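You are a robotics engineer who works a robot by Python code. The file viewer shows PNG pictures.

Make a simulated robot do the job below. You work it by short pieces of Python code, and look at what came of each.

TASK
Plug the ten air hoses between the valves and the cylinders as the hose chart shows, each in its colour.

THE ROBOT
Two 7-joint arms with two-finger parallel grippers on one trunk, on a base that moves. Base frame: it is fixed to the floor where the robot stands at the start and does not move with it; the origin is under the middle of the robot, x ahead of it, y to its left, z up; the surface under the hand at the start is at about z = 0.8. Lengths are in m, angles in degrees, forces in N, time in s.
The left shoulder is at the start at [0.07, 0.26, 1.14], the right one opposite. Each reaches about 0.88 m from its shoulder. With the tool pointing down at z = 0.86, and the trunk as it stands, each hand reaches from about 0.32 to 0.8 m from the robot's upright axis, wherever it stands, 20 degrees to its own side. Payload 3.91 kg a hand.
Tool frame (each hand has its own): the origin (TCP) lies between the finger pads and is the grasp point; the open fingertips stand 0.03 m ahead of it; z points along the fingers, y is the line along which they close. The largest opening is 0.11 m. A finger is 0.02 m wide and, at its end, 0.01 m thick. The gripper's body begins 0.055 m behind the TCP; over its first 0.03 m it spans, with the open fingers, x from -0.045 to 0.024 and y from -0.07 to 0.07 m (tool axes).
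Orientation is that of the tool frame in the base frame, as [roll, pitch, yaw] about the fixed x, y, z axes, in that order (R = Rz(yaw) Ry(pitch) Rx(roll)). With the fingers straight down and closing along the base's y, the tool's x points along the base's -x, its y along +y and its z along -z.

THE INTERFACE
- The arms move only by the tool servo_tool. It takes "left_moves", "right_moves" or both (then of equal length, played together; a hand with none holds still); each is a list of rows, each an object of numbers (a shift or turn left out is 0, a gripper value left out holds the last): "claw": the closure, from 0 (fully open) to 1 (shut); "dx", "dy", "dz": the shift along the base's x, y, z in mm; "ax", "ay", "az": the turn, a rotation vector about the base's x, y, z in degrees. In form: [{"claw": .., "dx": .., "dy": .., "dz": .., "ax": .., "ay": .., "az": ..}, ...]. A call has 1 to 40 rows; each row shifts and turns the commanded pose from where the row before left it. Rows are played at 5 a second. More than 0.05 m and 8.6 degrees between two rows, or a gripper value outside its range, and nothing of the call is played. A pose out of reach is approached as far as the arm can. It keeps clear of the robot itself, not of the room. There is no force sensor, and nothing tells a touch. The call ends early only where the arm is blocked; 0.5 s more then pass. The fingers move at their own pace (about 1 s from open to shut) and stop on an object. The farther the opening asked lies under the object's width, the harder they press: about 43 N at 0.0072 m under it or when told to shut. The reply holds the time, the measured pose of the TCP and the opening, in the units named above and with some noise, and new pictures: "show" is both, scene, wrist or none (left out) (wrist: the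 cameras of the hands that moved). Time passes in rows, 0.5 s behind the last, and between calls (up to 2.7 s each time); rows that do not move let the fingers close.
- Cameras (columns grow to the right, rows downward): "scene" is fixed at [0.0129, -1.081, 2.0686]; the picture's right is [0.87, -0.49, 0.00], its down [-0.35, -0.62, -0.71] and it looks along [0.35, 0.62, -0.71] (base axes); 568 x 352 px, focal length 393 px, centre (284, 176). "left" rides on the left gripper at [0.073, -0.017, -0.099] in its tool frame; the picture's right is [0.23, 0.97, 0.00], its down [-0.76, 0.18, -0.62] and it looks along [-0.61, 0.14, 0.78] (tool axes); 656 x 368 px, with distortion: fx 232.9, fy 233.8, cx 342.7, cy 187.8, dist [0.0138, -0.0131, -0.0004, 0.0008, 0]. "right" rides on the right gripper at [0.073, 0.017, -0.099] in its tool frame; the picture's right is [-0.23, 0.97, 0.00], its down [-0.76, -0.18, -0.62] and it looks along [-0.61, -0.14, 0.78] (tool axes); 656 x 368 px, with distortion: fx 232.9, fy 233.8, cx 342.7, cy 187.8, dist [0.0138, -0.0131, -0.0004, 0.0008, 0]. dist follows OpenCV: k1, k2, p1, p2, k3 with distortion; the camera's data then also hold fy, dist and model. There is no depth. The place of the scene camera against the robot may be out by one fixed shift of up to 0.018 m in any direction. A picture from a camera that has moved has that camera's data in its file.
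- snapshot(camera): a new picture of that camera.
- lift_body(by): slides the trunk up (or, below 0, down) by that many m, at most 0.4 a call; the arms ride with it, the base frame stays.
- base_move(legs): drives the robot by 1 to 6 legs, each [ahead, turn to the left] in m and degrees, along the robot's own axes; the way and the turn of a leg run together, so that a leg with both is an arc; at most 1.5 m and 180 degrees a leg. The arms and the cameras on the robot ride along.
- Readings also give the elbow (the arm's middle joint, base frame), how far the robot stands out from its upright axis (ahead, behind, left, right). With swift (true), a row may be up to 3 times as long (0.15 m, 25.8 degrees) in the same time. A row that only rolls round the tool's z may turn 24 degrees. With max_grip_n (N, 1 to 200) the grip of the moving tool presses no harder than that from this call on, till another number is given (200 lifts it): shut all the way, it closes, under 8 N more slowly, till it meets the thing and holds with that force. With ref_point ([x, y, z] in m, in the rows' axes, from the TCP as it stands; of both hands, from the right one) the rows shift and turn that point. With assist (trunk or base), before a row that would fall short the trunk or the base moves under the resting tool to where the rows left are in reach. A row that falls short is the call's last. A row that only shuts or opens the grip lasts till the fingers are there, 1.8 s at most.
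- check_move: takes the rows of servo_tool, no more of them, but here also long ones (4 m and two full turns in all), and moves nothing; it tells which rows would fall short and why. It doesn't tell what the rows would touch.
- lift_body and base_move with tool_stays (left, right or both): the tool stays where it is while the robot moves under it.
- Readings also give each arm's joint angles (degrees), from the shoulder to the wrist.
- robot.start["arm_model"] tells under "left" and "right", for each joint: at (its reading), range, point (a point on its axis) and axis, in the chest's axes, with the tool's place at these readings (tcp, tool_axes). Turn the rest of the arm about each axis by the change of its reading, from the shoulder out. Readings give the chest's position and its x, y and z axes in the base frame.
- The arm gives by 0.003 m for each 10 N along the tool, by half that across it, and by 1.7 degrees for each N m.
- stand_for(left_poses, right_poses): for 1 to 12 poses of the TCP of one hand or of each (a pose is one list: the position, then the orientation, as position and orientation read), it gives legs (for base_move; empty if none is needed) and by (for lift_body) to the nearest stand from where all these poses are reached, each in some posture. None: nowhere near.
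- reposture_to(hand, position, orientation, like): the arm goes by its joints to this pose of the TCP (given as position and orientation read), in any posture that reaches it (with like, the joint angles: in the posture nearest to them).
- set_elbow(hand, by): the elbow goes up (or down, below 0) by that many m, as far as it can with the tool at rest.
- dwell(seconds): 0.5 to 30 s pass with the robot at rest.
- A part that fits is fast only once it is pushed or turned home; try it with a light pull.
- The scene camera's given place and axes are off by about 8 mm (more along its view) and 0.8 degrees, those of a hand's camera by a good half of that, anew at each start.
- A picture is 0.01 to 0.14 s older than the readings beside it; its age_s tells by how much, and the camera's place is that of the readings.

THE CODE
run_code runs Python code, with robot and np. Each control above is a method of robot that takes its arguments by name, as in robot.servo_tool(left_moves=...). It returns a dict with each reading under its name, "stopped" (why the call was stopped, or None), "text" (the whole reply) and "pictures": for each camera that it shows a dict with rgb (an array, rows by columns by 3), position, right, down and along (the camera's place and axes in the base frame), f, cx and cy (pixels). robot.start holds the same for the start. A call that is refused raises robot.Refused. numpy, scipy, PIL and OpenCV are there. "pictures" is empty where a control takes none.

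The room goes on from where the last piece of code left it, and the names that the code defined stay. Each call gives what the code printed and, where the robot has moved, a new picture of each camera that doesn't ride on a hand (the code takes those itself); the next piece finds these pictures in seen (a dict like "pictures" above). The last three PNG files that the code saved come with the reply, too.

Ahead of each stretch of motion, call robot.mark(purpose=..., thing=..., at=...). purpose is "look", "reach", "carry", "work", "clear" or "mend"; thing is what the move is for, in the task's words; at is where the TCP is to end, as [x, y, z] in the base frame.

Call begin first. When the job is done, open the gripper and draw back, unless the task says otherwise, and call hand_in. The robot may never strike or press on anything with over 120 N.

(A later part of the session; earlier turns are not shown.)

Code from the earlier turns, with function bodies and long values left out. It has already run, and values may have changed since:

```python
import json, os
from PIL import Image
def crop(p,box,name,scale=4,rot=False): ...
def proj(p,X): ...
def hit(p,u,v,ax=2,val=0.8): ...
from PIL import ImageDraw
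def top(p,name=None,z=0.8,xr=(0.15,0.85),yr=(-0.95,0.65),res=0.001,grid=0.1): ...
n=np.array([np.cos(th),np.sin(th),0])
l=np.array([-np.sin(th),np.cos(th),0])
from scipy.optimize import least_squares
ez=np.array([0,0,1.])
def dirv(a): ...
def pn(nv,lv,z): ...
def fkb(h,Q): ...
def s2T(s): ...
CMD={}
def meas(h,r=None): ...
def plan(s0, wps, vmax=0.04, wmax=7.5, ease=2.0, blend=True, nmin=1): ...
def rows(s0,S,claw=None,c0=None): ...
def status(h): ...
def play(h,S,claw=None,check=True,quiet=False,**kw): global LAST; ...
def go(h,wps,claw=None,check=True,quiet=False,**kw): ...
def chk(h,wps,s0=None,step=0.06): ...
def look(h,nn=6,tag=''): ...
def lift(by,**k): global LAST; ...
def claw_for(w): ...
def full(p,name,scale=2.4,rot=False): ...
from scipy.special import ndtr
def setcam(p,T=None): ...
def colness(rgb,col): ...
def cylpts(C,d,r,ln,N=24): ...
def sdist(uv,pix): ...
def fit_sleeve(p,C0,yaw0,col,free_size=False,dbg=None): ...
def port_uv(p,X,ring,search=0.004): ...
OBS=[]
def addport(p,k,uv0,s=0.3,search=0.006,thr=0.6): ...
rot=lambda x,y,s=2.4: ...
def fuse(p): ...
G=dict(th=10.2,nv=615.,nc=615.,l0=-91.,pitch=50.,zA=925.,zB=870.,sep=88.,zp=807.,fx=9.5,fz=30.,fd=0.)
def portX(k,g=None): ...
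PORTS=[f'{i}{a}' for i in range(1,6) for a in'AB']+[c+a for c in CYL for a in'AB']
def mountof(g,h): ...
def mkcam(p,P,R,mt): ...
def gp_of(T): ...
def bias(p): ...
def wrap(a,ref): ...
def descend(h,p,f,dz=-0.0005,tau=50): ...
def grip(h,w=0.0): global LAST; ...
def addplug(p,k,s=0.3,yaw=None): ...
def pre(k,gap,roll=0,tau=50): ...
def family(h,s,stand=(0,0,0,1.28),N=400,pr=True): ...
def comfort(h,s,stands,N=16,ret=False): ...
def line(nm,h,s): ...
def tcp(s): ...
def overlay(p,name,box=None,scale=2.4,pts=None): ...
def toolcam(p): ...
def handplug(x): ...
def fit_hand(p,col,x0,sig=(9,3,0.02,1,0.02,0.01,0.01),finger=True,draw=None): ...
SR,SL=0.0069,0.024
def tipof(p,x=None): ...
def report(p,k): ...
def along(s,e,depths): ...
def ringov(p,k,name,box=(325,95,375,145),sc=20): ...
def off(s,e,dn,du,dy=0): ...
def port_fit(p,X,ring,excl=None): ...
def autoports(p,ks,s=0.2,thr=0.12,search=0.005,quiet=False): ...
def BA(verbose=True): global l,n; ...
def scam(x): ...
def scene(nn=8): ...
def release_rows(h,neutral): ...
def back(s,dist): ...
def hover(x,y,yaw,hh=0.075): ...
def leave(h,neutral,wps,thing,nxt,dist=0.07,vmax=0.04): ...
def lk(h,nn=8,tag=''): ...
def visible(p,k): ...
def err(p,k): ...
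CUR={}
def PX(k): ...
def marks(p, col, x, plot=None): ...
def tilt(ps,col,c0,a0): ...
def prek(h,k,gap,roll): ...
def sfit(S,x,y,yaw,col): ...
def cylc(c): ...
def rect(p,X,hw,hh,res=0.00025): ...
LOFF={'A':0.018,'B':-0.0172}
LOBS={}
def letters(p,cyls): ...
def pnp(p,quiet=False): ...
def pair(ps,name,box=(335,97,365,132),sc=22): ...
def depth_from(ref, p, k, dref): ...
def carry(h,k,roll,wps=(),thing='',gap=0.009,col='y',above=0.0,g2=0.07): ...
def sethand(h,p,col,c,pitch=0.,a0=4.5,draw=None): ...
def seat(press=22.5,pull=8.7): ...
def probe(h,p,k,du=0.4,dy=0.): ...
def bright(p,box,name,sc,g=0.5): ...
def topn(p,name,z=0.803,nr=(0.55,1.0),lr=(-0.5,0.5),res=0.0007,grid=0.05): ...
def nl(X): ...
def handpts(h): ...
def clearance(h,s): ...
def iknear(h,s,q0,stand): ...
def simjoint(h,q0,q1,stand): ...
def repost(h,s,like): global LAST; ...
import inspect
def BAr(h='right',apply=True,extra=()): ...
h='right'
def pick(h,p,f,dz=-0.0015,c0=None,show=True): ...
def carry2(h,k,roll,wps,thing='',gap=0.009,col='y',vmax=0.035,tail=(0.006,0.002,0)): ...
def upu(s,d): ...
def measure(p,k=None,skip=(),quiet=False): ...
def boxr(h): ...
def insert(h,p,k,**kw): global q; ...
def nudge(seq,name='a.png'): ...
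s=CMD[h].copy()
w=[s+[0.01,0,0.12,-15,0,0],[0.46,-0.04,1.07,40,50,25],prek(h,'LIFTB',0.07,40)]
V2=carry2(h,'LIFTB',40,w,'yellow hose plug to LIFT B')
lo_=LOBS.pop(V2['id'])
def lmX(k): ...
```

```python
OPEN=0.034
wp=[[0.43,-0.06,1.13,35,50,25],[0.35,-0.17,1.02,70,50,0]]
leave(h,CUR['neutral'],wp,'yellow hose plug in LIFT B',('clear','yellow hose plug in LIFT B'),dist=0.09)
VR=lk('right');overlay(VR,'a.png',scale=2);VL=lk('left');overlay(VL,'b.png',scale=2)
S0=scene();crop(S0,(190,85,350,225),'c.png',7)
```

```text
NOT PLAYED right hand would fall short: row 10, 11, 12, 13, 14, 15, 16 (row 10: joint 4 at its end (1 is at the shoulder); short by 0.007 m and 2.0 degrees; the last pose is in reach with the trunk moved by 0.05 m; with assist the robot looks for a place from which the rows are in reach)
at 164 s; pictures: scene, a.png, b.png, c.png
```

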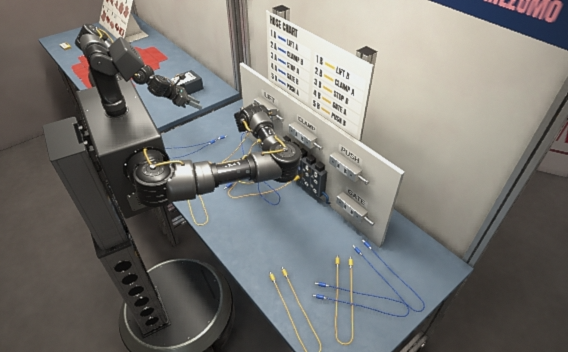

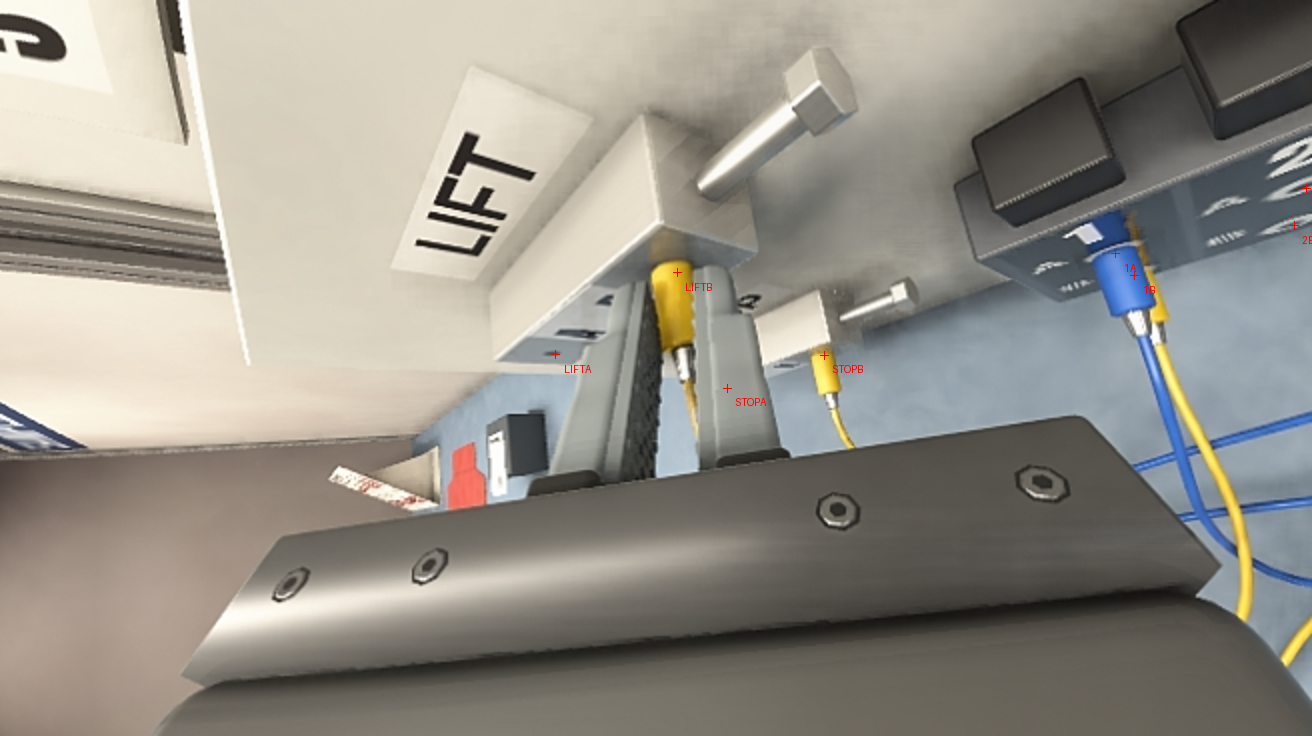

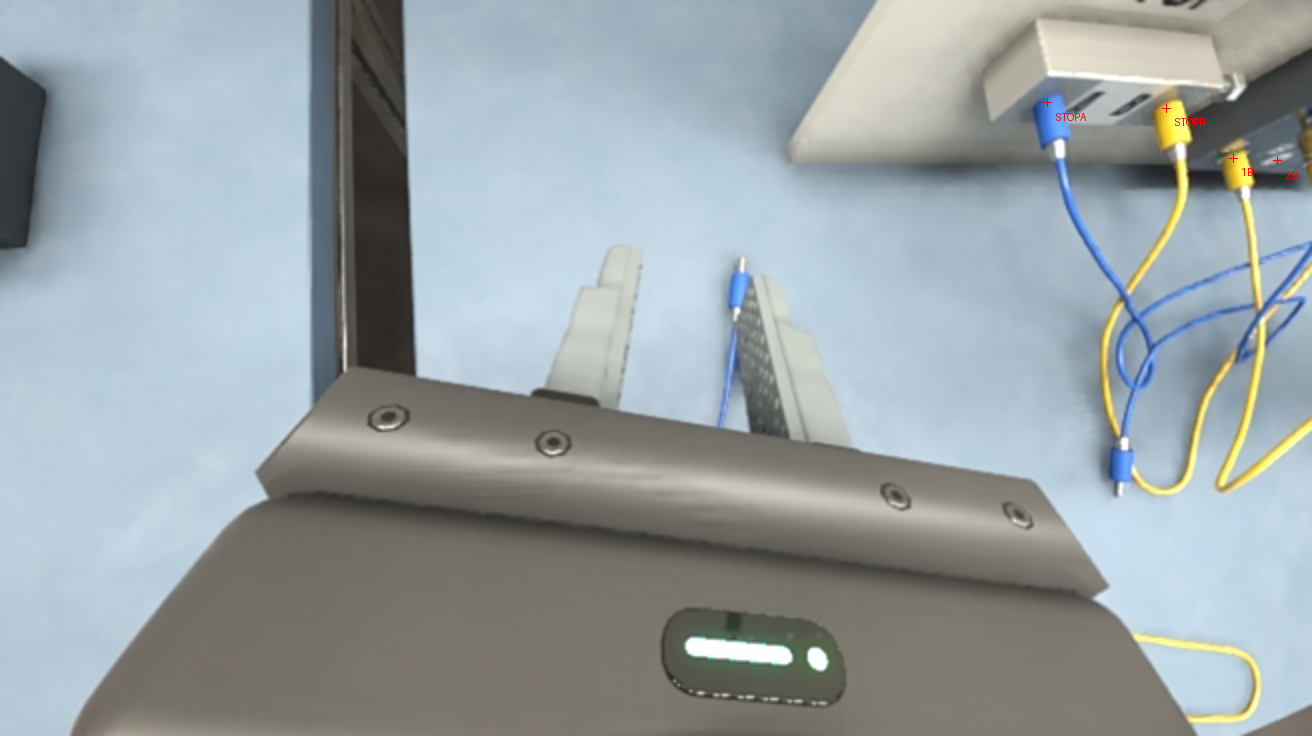

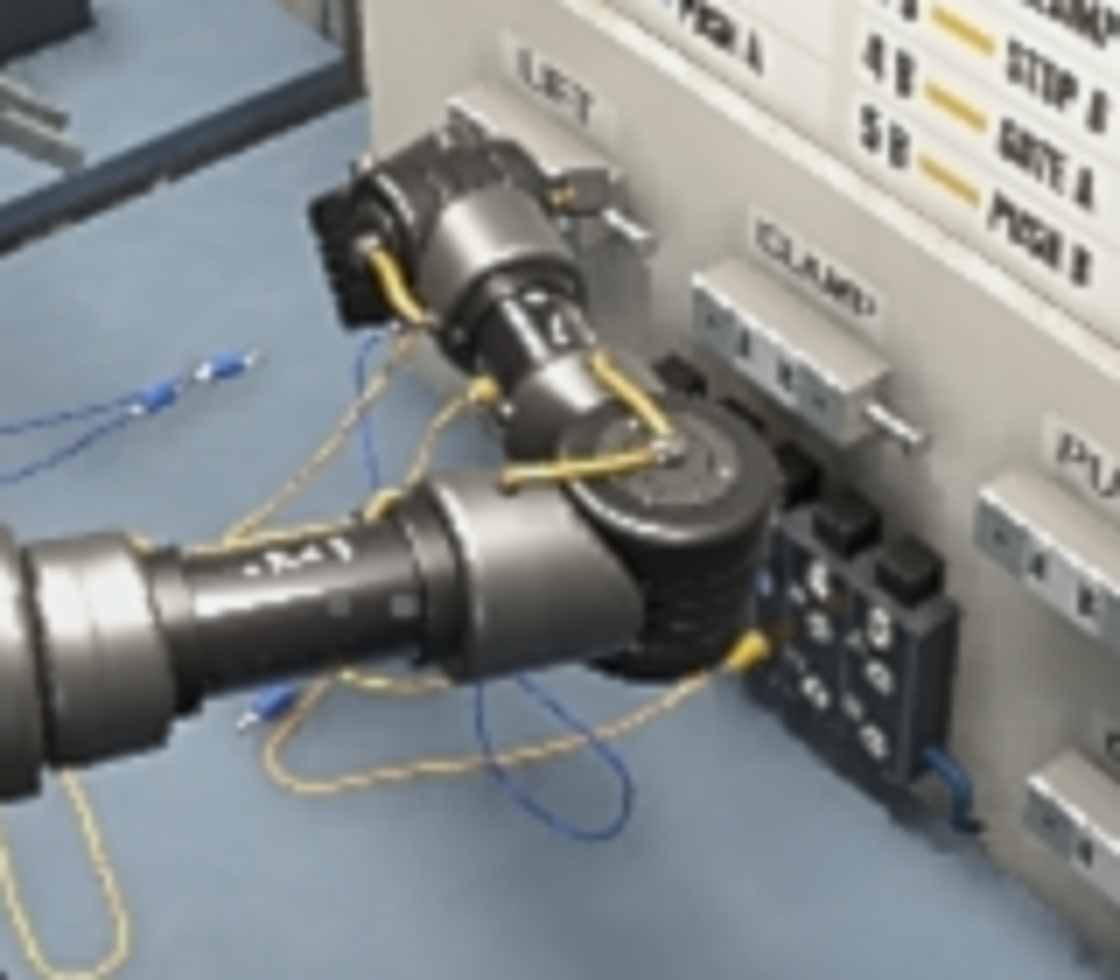

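```python
for wp in ([[0.50,-0.08,1.12,35,50,25],[0.42,-0.2,1.0,75,50,0]],[[0.52,-0.08,1.12,45,50,25],[0.44,-0.2,1.0,80,50,0]]):
    t=chk(h,[back(CUR['neutral'],0.08)]+wp,step=0.04);print(t,[clearance(h,a) for a in wp])
    if 'every row' in t: break
if 'every row' in t:
    leave(h,CUR['neutral'],wp,'yellow hose plug in LIFT B',('clear','yellow hose plug in LIFT B'),dist=0.08)
    VR=lk('right');overlay(VR,'a.png',scale=2);VL=lk('left');overlay(VL,'b.png',scale=2)
    S0=scene();crop(S0,(190,85,350,225),'c.png',7)
```

```text
every row is in reach [{'panel': np.float64(0.153), 'wall': np.float64(0.352), 'table': np.float64(0.303)}, {'panel': np.float64(0.24), 'wall': np.float64(0.439), 'table': np.float64(0.194)}]
right t 167.8 err mm [ 0.4 -1.6  1. ] deg [-0.13 -0.1   0.05] open 0.0343 q [  66   68  -80  130  -38    1 -111] elb [ 0.22 -0.6   1.22] chest [0.0005, 0.0002, 1.2815] stop None
at 168 s; pictures: scene, a.png, b.png, c.png
```

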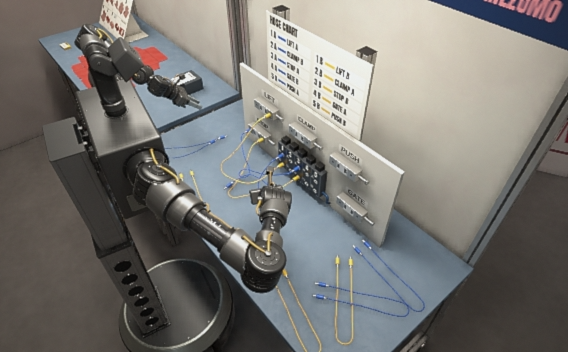

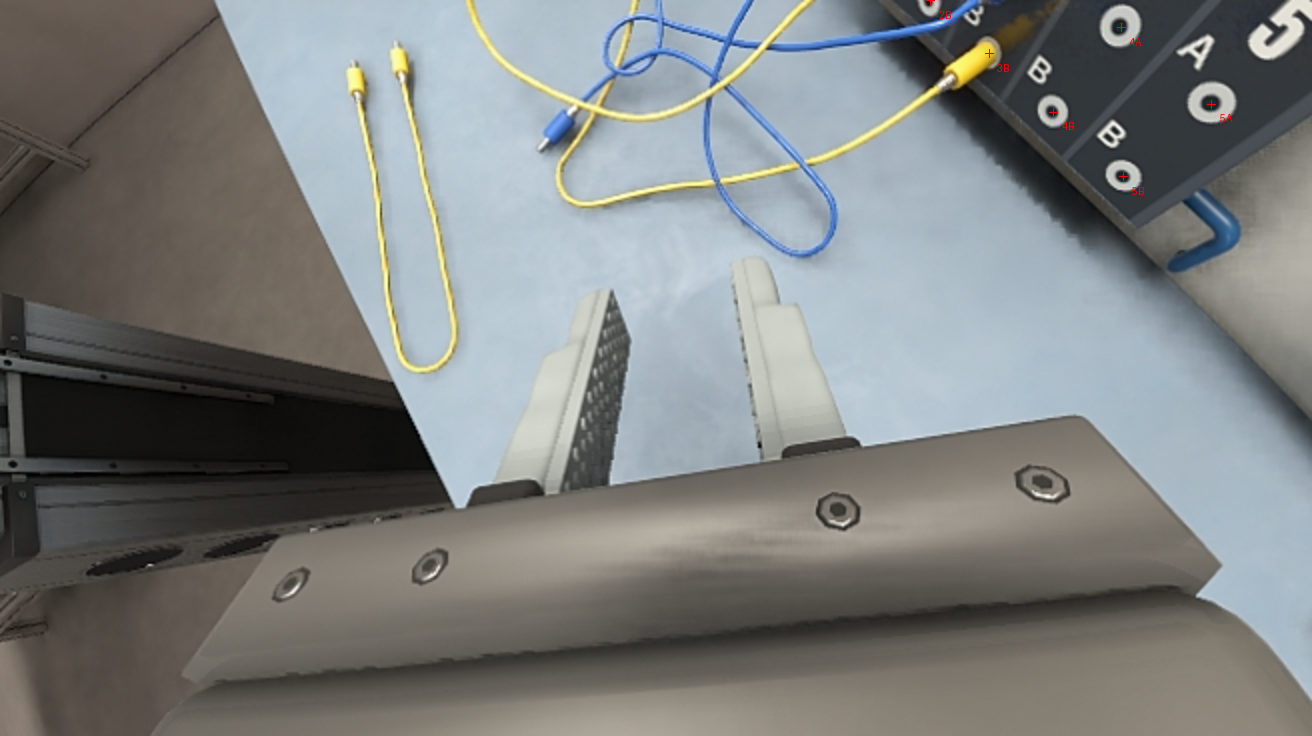

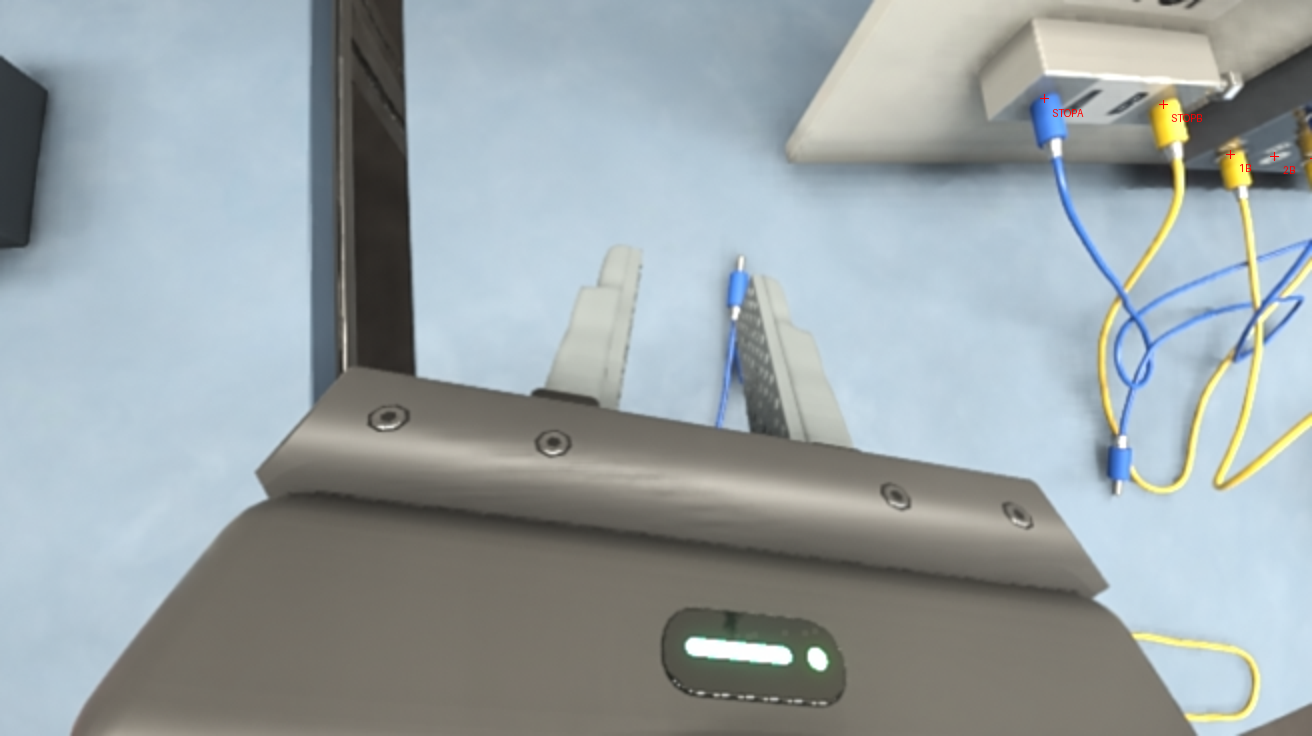

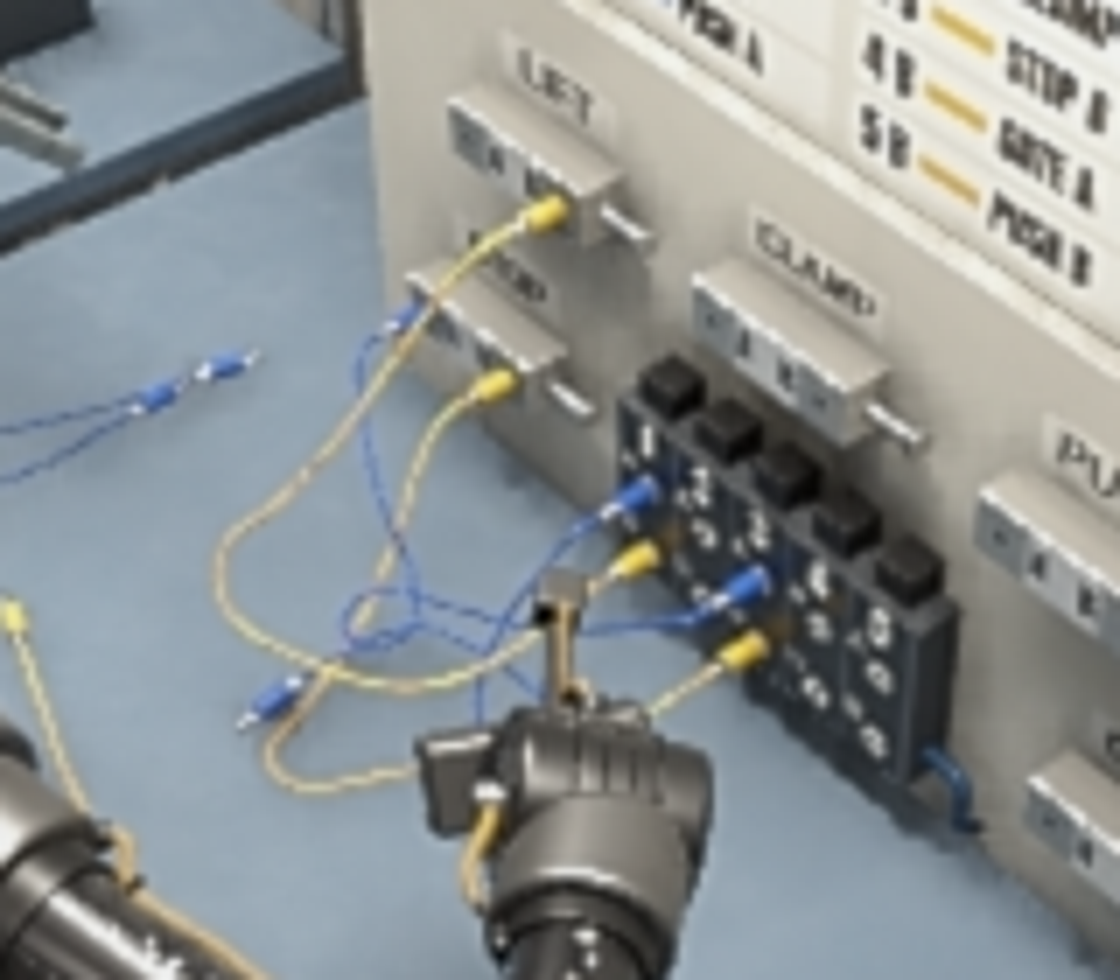

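```python
from scipy.interpolate import CubicSpline
def hosefit(obs,init,e0=None,e1=None,length=None,N=16,ws=0.6):
    # obs: list of (cam, Nx2 pixels); init: rough 3D polyline; e0/e1: (point, tangent)
    init=np.array(init,float);c=np.r_[0,np.cumsum(np.linalg.norm(np.diff(init,axis=0),axis=1))];X0=CubicSpline(c/c[-1],init)(np.linspace(0,1,N));tt=np.linspace(0,1,200)
    def f(x):
        X=x.reshape(N,3);cs=CubicSpline(np.linspace(0,1,N),X);P=cs(tt);r=[]
        for cam,uv in obs:
            q=np.nan_to_num(proj(cam,P),nan=1e4);a=q[:-1];d=q[1:]-a;t=np.clip(((uv[:,None]-a)*d).sum(2)/((d*d).sum(1)+1e-9),0,1);D=np.linalg.norm(uv[:,None]-a-t[...,None]*d,axis=2);r+=list(D.min(1)/1.0)
        sg=np.linalg.norm(np.diff(X,axis=0),axis=1);r+=list((sg-(sg.mean() if length is None else length/(N-1)))*1e3/2)
        r+=list((np.diff(X,3,axis=0)*1e3/10*ws).ravel());r+=list(np.minimum(P[::5,2]-0.802,0)*1e3)
        for e,i,t in((e0,0,0.),(e1,-1,1.)):
            if e is not None:
                r+=list((X[i]-e[0])*1e3);v=cs(t,1);r+=list((v/np.linalg.norm(v)-e[1])*10)
        return np.array(r)
    s=least_squares(f,X0.ravel(),loss='soft_l1',max_nfev=40,x_scale=0.01);P=CubicSpline(np.linspace(0,1,N),s.x.reshape(N,3))(tt);m=sum(len(o[1]) for o in obs)
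    print('rms px',np.sqrt(np.mean(s.fun[:m]**2)).round(2),'len',np.linalg.norm(np.diff(P,axis=0),axis=1).sum().round(3));return P
cs_=lambda L:(np.array(L,float)+0.5)/7-0.5+[190,85]
c2=lambda L:(np.array(L,float)+0.5)/2-0.5
pe=lambda k:portX(k)-n*0.036
H3={}
H3['Y3']=hosefit([(S0,cs_([(470,258),(430,305),(395,360),(350,425),(300,480),(240,530),(218,570),(228,615),(270,652),(340,678),(410,688),(470,675),(530,640),(600,580)])),
 (VR,c2([(470,0),(480,40),(520,80),(580,108),(640,118),(700,100),(750,60),(810,0)])),(VL,c2([(1252,260),(1257,330),(1245,410),(1218,485),(1260,460),(1312,420)]))],
 [pe('LIFTB'),pn(0.48,-0.01,1.05),pn(0.36,-0.02,0.94),pn(0.38,-0.06,0.86),pn(0.48,-0.09,0.85),pe('1B')],(pe('LIFTB'),-n),(pe('1B'),n))
H3['B3']=hosefit([(S0,cs_([(360,375),(370,450),(400,530),(418,590),(415,625),(385,645),(355,640),(345,615),(370,592),(420,595),(480,615),(530,628),(600,630),(690,618)])),
 (VL,c2([(1068,210),(1100,265),(1140,315),(1152,355),(1142,385),(1122,375),(1117,345),(1135,312),(1200,278),(1260,258),(1312,243)])),(VR,c2([(660,0),(660,40),(650,65),(625,75),(605,55),(612,28),(640,17),(690,27),(740,42),(810,47),(880,38),(950,20)]))],
 [pe('STOPA'),[0.5,0.21,0.89],[0.47,0.13,0.86],[0.44,0.07,0.85],[0.41,0.07,0.85],[0.42,0.1,0.84],[0.47,0.07,0.84],[0.53,-0.03,0.87],pe('3A')],(pe('STOPA'),-n),(pe('3A'),n),N=22,ws=0.3)
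H3['B4']=hosefit([(VR,c2([(577,105),(610,75),(645,53),(675,53),(710,72),(760,115),(810,170),(835,210),(825,245),(795,254),(755,230),(718,185),(706,130),(715,70),(735,25),(750,0)])),(VL,c2([(1123,435),(1133,385),(1150,350),(1185,322),(1240,305),(1300,300),(1270,338),(1240,358),(1255,315),(1290,272),(1312,248)]))],
 [[0.405,0.073,0.806],[0.47,0.09,0.81],[0.52,0.02,0.81],[0.54,-0.08,0.82],[0.51,-0.125,0.82],[0.47,-0.07,0.82],[0.49,-0.01,0.86],pe('1A')],None,(pe('1A'),n),N=20,ws=0.3)
for k in H3: print(k);print(H3[k][::12].round(3))
def plot3(extra=(),name='a.png',H=None):
    im=Image.new('RGB',(1500,800),'white');d=ImageDraw.Draw(im);H=H3 if H is None else H
    A=lambda X:((0.3-X@l)*1000+0,(0.72-X@n)*1000+10);B=lambda X:(900+(X@n-0.2)*1000,(1.35-X[2])*1000)
    for k,P in H.items():
        for F in(A,B): d.line([F(X) for X in P],fill=(200,160,0) if k[0]=='Y' else (0,0,255),width=3)
    for k in PORTS:
        for F in(A,B): u=F(portX(k));d.ellipse([u[0]-3,u[1]-3,u[0]+3,u[1]+3],fill='black')
    for hh,s in extra:
        P,R=s2T(s)
        for X in P+handpts(hh)@R.T:
            for F in(A,B): u=F(X);d.ellipse([u[0]-2,u[1]-2,u[0]+2,u[1]+2],fill='red')
    d.line([B(pn(0.2,0,0.8)),B(pn(0.7,0,0.8))],fill='gray');im.save(name)
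fR=fit_sleeve(VR,[0.383,0.062,G['zp']/1e3],-155,'b');fL=fit_sleeve(VL,[0.383,0.062,G['zp']/1e3],-155,'b');print(fR,fL)
plot3([('left',[*(fR['C']-dirv(fR['yaw'])*0.005),fR['yaw'],50,0])])
```

```text
rms px 0.52 len 0.671
rms px 0.74 len 0.68
rms px 0.38 len 0.636
Y3
[[ 0.578  0.094  1.089]
 [ 0.54   0.084  1.082]
 [ 0.507  0.073  1.062]
 [ 0.479  0.068  1.034]
 [ 0.454  0.072  1.003]
 [ 0.432  0.083  0.971]
 [ 0.41   0.098  0.942]
 [ 0.384  0.108  0.912]
 [ 0.368  0.102  0.877]
 [ 0.381  0.08   0.846]
 [ 0.409  0.052  0.836]
 [ 0.428  0.02   0.849]
 [ 0.421 -0.009  0.88 ]
 [ 0.45  -0.014  0.869]
 [ 0.492 -0.01   0.857]
 [ 0.531 -0.003  0.861]
 [ 0.57   0.006  0.868]]
B3
[[ 0.552  0.242  0.919]
 [ 0.524  0.219  0.906]
 [ 0.513  0.183  0.889]
 [ 0.488  0.157  0.875]
 [ 0.467  0.129  0.858]
 [ 0.498  0.102  0.848]
 [ 0.478  0.082  0.852]
 [ 0.443  0.068  0.851]
 [ 0.427  0.096  0.838]
 [ 0.452  0.074  0.822]
 [ 0.464  0.059  0.827]
 [ 0.499  0.059  0.85 ]
 [ 0.529  0.033  0.846]
 [ 0.546 -0.001  0.857]
 [ 0.556 -0.032  0.879]
 [ 0.565 -0.062  0.904]
 [ 0.588 -0.089  0.921]]
B4
[[ 0.404  0.076  0.816]
 [ 0.44   0.076  0.826]
 [ 0.479  0.073  0.829]
 [ 0.491  0.051  0.817]
 [ 0.488  0.019  0.813]
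 [ 0.522 -0.004  0.824]
 [ 0.525 -0.039  0.829]
 [ 0.532 -0.075  0.835]
 [ 0.54  -0.112  0.833]
 [ 0.518 -0.129  0.813]
 [ 0.495 -0.1    0.802]
 [ 0.482 -0.066  0.812]
 [ 0.478 -0.047  0.846]
 [ 0.49  -0.016  0.857]
 [ 0.515  0.006  0.872]
 [ 0.54   0.003  0.9  ]
 [ 0.572  0.007  0.92 ]]
{'C': array([0.3836, 0.0757, 0.8063]), 'yaw': np.float64(-155.5186938872699), 'r': np.float64(0.006445951063497395), 'ln': np.float64(0.023767075057063908), 'uv': array([278.3546,  62.8723]), 'rms': np.float64(0.06281884271611646)} {'C': array([0.384 , 0.0673, 0.8063]), 'yaw': np.float64(-193.90981571272286), 'r': np.float64(0.006013279466892706), 'ln': np.float64(0.023538715363166263), 'uv': array([559.6769, 231.6243]), 'rms': np.float64(0.09394916381395203)}
at 168 s; pictures: a.png
```

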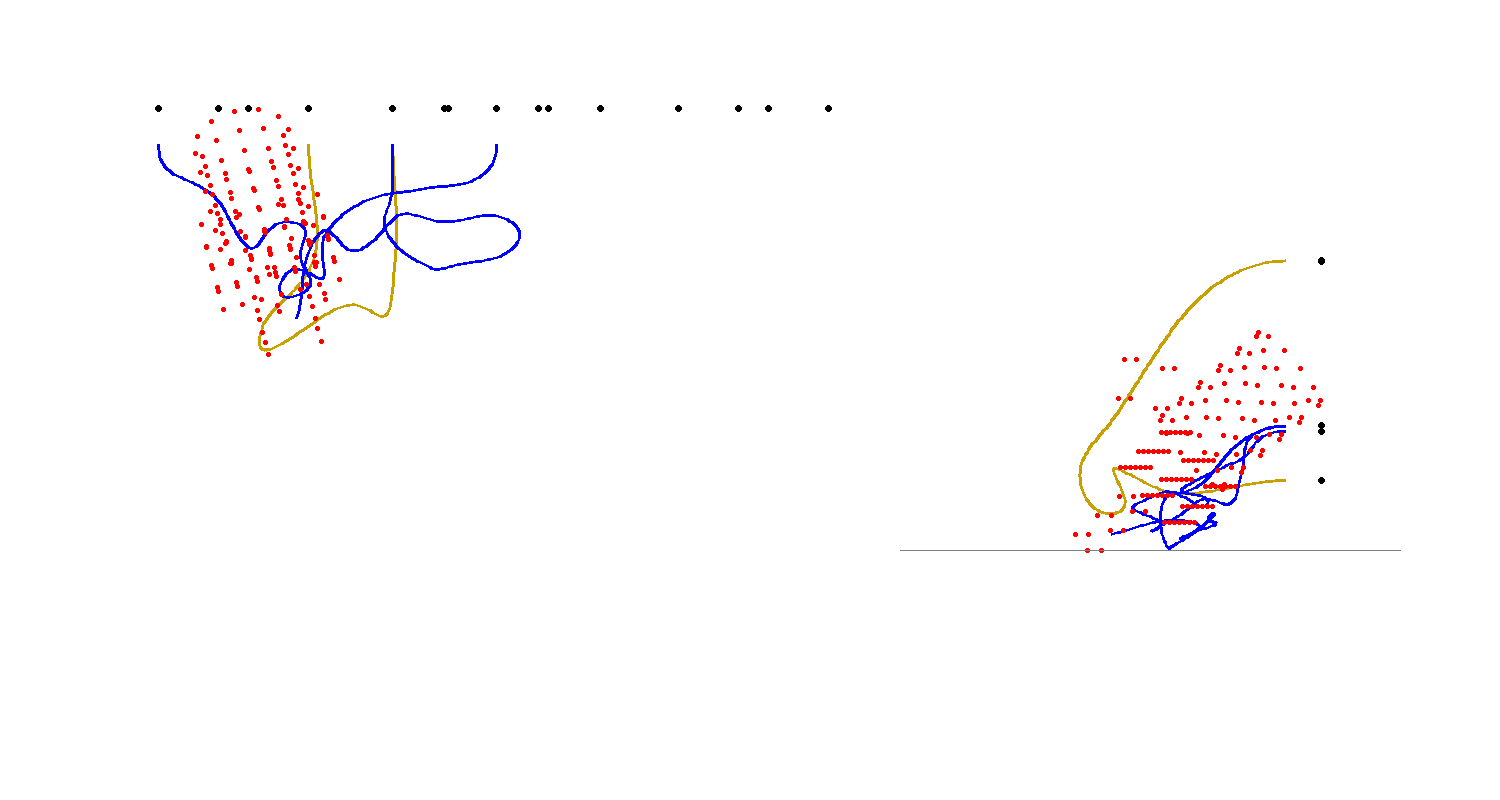

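```python
def tri_plug(views,C0,yaw0,col):
    # sleeve pose in 3D from several pictures
    data=[]
    for p in views:
        cn=colness(p['rgb'],col);H,W=cn.shape;V_,U_=np.mgrid[0:H,0:W];f0=fit_sleeve(p,C0,yaw0,col);uv=proj(p,cylpts(f0['C'],dirv(f0['yaw']),f0['r'],f0['ln']));lo=uv.min(0)-8;hi=uv.max(0)+8
        m=(U_>=lo[0])&(U_<=hi[0])&(V_>=lo[1])&(V_<=hi[1]);pix=np.c_[U_[m],V_[m]].astype(float);c=cn[m];sd=sdist(uv,pix);k=sd<3
        fg=np.percentile(c[sd<-0.8],60);bg=np.median(c[(sd>2)&(sd<5)]);data.append((p,pix[k],np.clip((c[k]-bg)/(fg-bg),0,1)))
    dv=lambda x:dirv(x[3])*np.cos(np.radians(x[4]))+ez*np.sin(np.radians(x[4]))
    def f(x): return np.concatenate([ndtr(-sdist(proj(p,cylpts(x[:3]/1e3,dv(x),x[5]/1e3,SL)),pix)/0.9)-mm for p,pix,mm in data]+[[(x[5]-7)*0.3]])
    s=least_squares(f,np.r_[np.array(C0)*1e3,yaw0,0,7],loss='soft_l1',f_scale=0.2);return s.x
x=tri_plug([VR,VL],[0.384,0.072,0.81],-165,'b');print(x)
a=crop(VR,(250,20,340,110),'a.png',8);crop(VL,(520,170,610,260),'b.png',8)
im=Image.new('RGB',(1440,720));im.paste(Image.open('a.png'),(0,0));im.paste(Image.open('b.png'),(720,0));im.save('a.png');os.remove('b.png')
top(VR,'b.png',z=0.804,xr=(0.3,0.52),yr=(-0.04,0.17),res=0.0003,grid=0.05)
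C=x[:3]/1e3;hd=x[3]+180
for tau in(50,40,30):
    g=[*C,hd,tau,0];w=[[0.33,0.25,0.96,hd,tau,0],back(g,0.08),g,[0.33,0.09,0.82,hd-30,tau,0],[0.33,0.2,0.82,-70,tau,0],[0.35,0.29,0.81,-105,tau,0]]
    print(tau,chk('left',w,step=0.04))
```

```text
[ 384.1375   72.0876  810.0026 -172.5527  -16.3301    6.0656]
50 left hand would fall short: row 2, 3, 4, 5, 6, 7, 8, 9, 10, 11, 12, 13, 14, 15, 16, 17 (row 2: joint 4 at its end (1 is at the shoulder); short by 0.024 m and 1.0 degrees; another posture of the arm reaches the last pose; with assist the robot looks for a place from which the rows are in reach)
40 left hand would fall short: row 2, 3, 4, 5, 6, 7, 8, 9, 10, 11, 12, 13, 14, 15, 16, 17, 18, 19, 20, 21, 22, 23 (row 2: joint 4 at its end (1 is at the shoulder); short by 0.024 m and 2.0 degrees; another posture of the arm reaches the last pose; with assist the robot looks for a place from which the rows are in reach)
30 left hand would fall short: row 2, 3, 4, 5, 6, 7, 8, 9, 10, 11, 12, 13, 14, 15, 16, 17, 18, 19, 20, 21, 22, 23 (row 2: joint 4 at its end (1 is at the shoulder); short by 0.024 m and 2.0 degrees; another posture of the arm reaches the last pose; with assist the robot looks for a place from which the rows are in reach)
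at 168 s; pictures: scene, a.png, b.png
```

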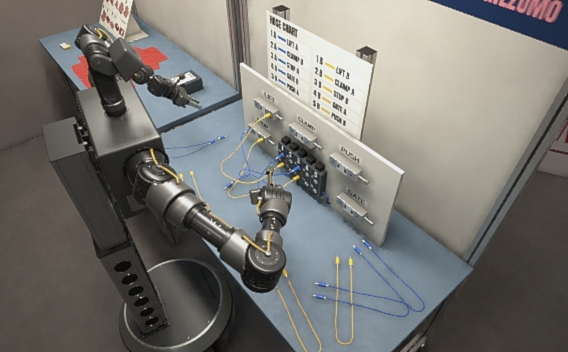

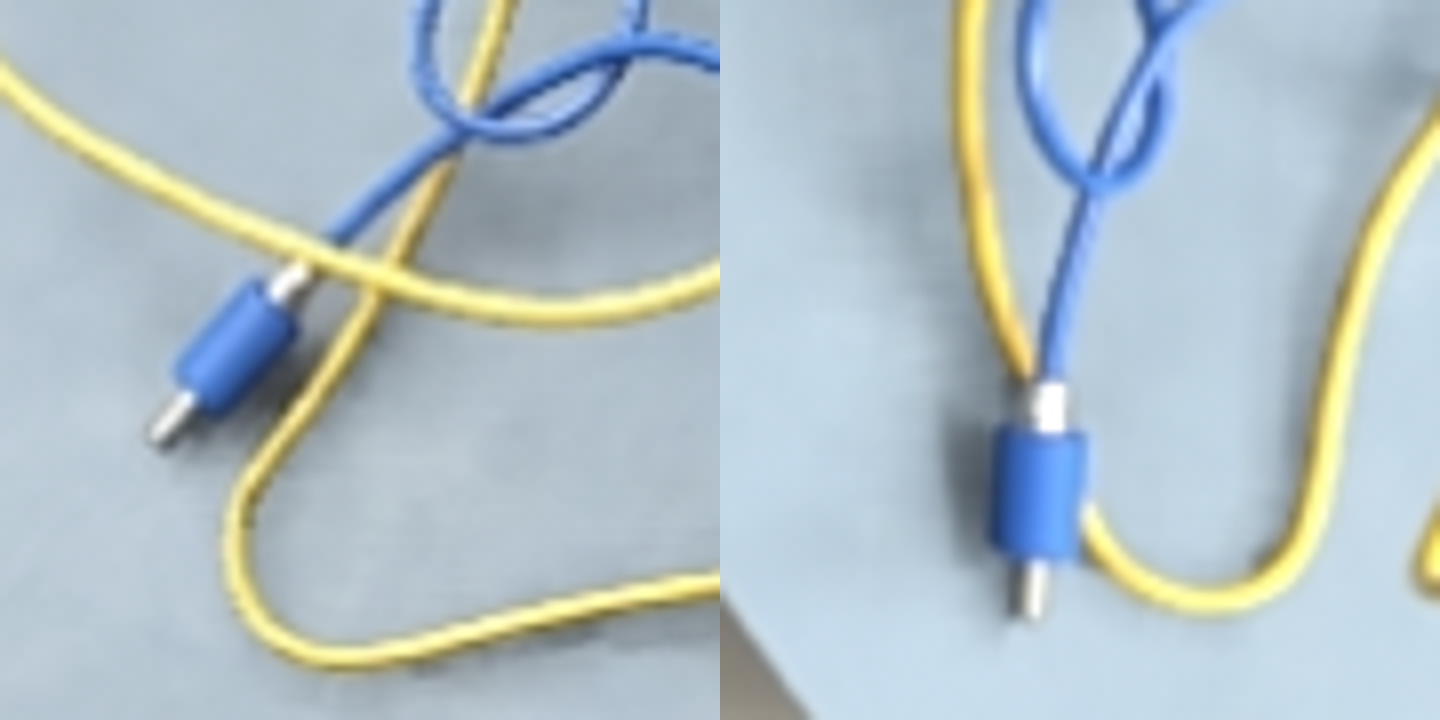

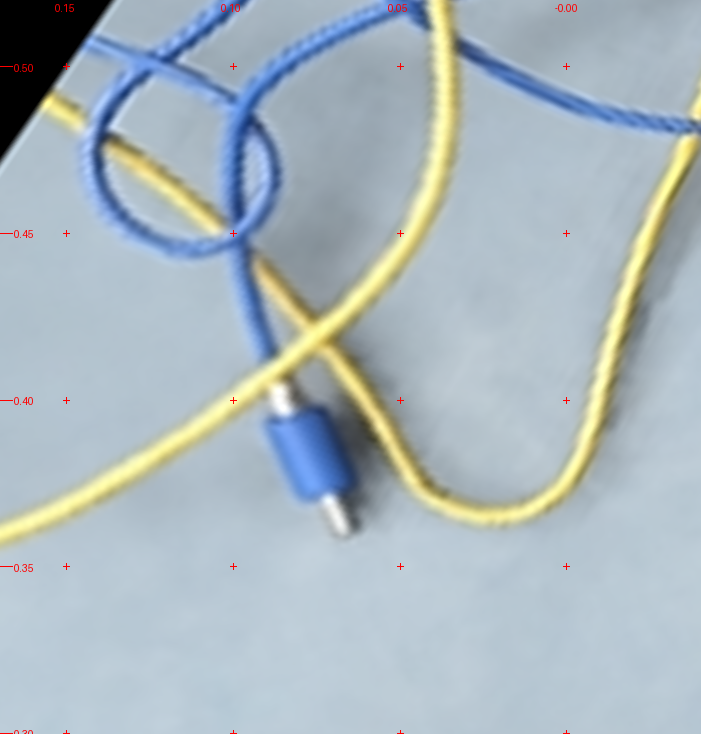

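```python
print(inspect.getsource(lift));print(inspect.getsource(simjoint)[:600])
Cb=x[:3]/1e3;hd=x[3]+180;tau=45
g=[Cb[0]-0.001,Cb[1],0.8115,hd,tau,0]
w=[[0.38,0.27,0.90,-15,42,0],[0.325,0.12,0.865,0,45,0],back(g,0.055),g,[0.345,0.09,0.822,hd-25,tau,0],[0.33,0.19,0.822,-70,40,0],[0.345,0.29,0.808,-105,32,0]]
for by in(0.04,0.06,0.08,0.10):
    print(by,[round(float(comfort('left',a,[(0,0,0,1.28+by)])[0])) for a in w],[round(float(comfort('right',a,[(0,0,0,1.28+by)])[0])) for a in([0.345,0.29,0.806,75,50,0],[0.345,0.29,0.806,95,50,0],pre('LIFTA',-0.02,40),pre('LIFTA',0.08,40),[0.271,0.229,0.806,82,50,0],pre('2B',0,15),pre('CLAMPA',0.08,40))])
    s0=CMD['left']+[0,0,by,0,0,0];S=plan(s0,w,vmax=0.05,wmax=15,ease=0,blend=False);S[:,2]-=by
    print(robot.check_move(left_moves=rows(CMD['left'],S))['text'][:200])
plot3([('left',g),('left',w[1])])
```

```text
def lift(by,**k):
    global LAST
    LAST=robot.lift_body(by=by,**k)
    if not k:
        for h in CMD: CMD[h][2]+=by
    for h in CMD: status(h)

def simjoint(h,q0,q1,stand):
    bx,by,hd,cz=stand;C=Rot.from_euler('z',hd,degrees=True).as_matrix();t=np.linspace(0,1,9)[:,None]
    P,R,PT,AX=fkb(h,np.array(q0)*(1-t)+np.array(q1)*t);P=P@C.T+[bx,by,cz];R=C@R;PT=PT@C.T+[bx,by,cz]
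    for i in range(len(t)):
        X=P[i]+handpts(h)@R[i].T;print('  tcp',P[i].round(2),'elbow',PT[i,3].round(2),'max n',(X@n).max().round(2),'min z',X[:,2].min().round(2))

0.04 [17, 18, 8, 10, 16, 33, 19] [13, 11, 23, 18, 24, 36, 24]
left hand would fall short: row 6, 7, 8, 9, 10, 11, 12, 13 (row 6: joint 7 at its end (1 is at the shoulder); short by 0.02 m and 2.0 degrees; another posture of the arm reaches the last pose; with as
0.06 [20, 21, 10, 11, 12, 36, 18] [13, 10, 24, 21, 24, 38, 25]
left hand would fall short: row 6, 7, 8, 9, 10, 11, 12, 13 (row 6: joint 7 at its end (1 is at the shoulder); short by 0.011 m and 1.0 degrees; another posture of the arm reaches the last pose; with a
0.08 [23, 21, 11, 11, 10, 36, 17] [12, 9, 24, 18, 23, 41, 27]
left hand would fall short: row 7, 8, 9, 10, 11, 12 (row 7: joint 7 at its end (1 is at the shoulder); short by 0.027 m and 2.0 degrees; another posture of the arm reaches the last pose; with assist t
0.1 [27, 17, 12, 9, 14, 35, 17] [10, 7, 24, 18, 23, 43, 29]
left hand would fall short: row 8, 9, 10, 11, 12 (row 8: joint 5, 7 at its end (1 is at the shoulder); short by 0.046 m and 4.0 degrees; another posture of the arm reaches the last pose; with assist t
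at 168 s; pictures: scene, a.png
```

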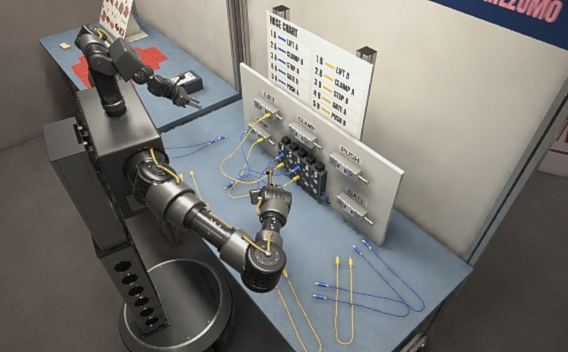

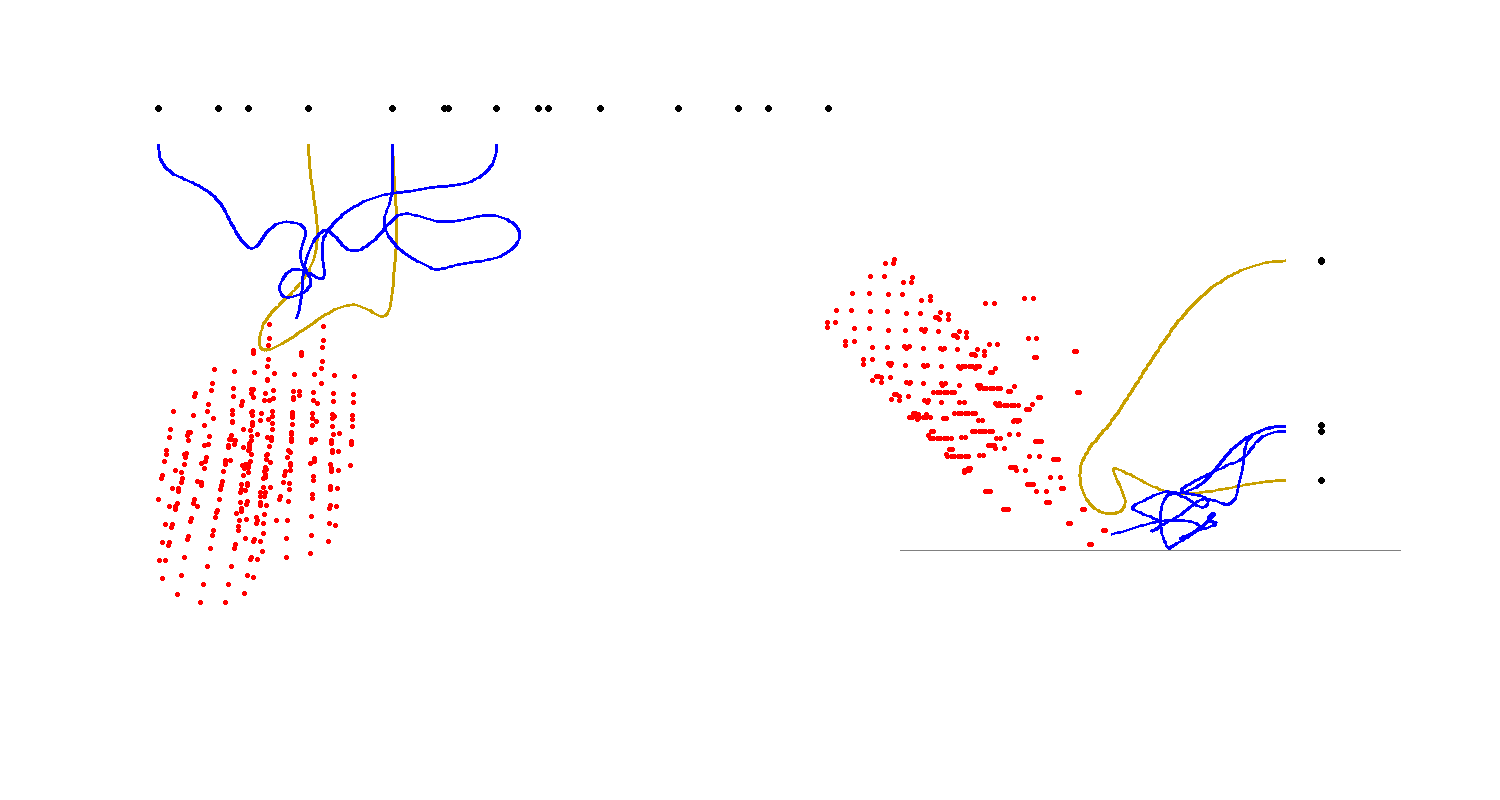

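```python
def chk_by(h,w,by,s0=None):
    s0=CMD[h]+[0,0,by,0,0,0];S=plan(s0,w,vmax=0.04,wmax=10,ease=0,blend=False);S[:,2]-=by
    if len(S)>40: S=S[np.linspace(0,len(S)-1,40).round().astype(int)]
    return robot.check_move(**{h+'_moves':rows(CMD[h],S)})['text']
for by in(0,0.05,0.1):
  for tau,hd_,rl in((45,7,-15),(30,7,0),(30,7,-15),(40,-8,-10),(20,7,0),(30,-8,0)):
    g=[Cb[0]-0.001,Cb[1],0.8115,hd_,tau,rl]
    w=[[0.40,0.27,0.88,-30,tau,rl],[0.335,0.13,0.85,-15,tau,rl],back(g,0.04),g,[0.345,0.09,0.822,hd_-25,tau,rl],[0.335,0.19,0.822,-70,tau,rl],[0.345,0.29,0.808,-105,tau-10,rl]]
    print(by,tau,hd_,rl,chk_by('left',w,by)[:150])
```

```text
0 45 7 -15 left hand would fall short: row 10, 11, 12, 13, 14 (row 10: joint 7 at its end (1 is at the shoulder); short by 0.005 m and 2.0 degrees; another postu
0 30 7 0 left hand would fall short: row 9, 10 (row 9: joint 3, 5 at its end (1 is at the shoulder); short by 0.021 m and 2.0 degrees; another posture of the a
0 30 7 -15 every row is in reach
0 40 -8 -10 left hand would fall short: row 10, 11, 12, 13 (row 10: joint 7 at its end (1 is at the shoulder); short by 0.012 m and 1.0 degrees; another posture o
0 20 7 0 every row is in reach
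0 30 -8 0 left hand would fall short: row 9 (row 9: joint 3, 5 at its end (1 is at the shoulder); short by 0.021 m and 2.0 degrees; another posture of the arm r
0.05 45 7 -15 left hand would fall short: row 12 (row 12: joint 5, 7 at its end (1 is at the shoulder); short by 0.008 m and 3.0 degrees; another posture of the arm
0.05 30 7 0 every row is in reach
0.05 30 7 -15 every row is in reach
0.05 40 -8 -10 every row is in reach
0.05 20 7 0 every row is in reach
0.05 30 -8 0 every row is in reach
0.1 45 7 -15 every row is in reach
0.1 30 7 0 every row is in reach
0.1 30 7 -15 every row is in reach
0.1 40 -8 -10 every row is in reach
0.1 20 7 0 every row is in reach
0.1 30 -8 0 every row is in reach
at 168 s; pictures: scene
```

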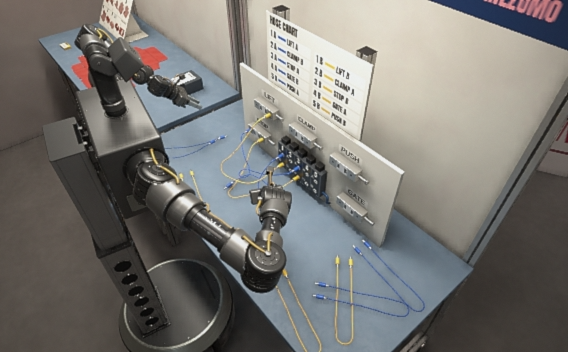

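```python
h='left'
tau,hd_,rl=30,7,-12
g=[Cb[0]-0.001,Cb[1],0.812,hd_,tau,rl]
pg=back(g,0.035)+np.r_[-dirv(hd_)*0.012,0,0,0]
w=[[0.39,0.27,0.88,-30,tau,rl],[0.33,0.13,0.85,-15,tau,rl],pg]
w2=[g,[0.345,0.09,0.822,hd_-25,tau,rl],[0.335,0.19,0.822,-70,tau,rl],[0.345,0.29,0.809,-105,tau-12,rl]]
t=chk(h,w+w2,step=0.04);print(t)
if 'every row' in t:
    robot.mark(purpose='reach',thing='loose plug of the blue hose from 1A',at=tcp(g))
    go(h,w,claw_for(0.026))
    V=lk(h);VR=lk('right');x=tri_plug([VR,V],Cb,-170,'b');print(x);overlay(V,'a.png',scale=2);overlay(VR,'b.png',scale=2)
```

```text
left hand would fall short: row 10 (row 10: joint 3, 5 at its end (1 is at the shoulder); short by 0.008 m and 2.0 degrees; another posture of the arm reaches the last pose; with assist the robot looks for a place from which the rows are in reach)
at 168 s; pictures: scene
```

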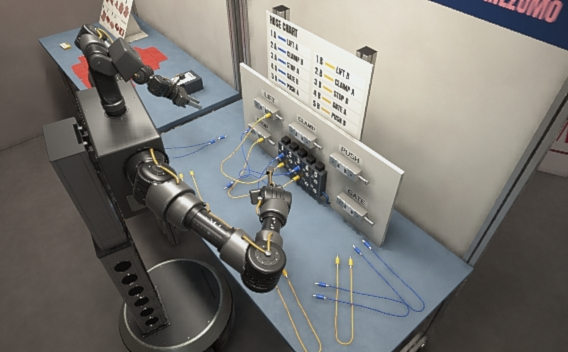

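```python
for tau,hd_,rl in((27,5,-14),(25,4,-14),(24,2,-14),(22,2,-14)):
    g=[Cb[0]-0.001,Cb[1],0.812,hd_,tau,rl]
    pg=back(g,0.028)+np.r_[-dirv(hd_)*0.018,0,0,0]
    w=[[0.39,0.27,0.875,-30,tau,rl],[0.335,0.13,0.845,-17,tau,rl],pg]
    w2=[g,[0.345,0.09,0.822,hd_-25,tau,rl],[0.335,0.19,0.822,-70,tau,rl],[0.345,0.29,0.809,-105,tau-12,rl]]
    t=chk(h,w+w2,step=0.04);print(tau,t)
    if 'every row' in t: break
if 'every row' in t:
    robot.mark(purpose='reach',thing='loose plug of the blue hose from 1A',at=tcp(g))
    if go(h,w,claw_for(0.026)):
        V=lk(h);VR=lk('right');x=tri_plug([VR,V],Cb,-170,'b');print(x);overlay(V,'a.png',scale=2);overlay(VR,'b.png',scale=2)
```

```text
27 every row is in reach
left t 171.1 err mm [ 0.7 -1.7 -0.4] deg [ 0.11 -0.35  0.09] open 0.0263 q [  80   -9 -136  130  -84  -61   71] elb [0.43 0.18 1.19] chest [0.0004, -0.001, 1.2794] stop None
[ 384.6326   72.6328  810.4284 -168.6397  -11.515     6.2907]
at 171 s; pictures: scene, a.png, b.png
```

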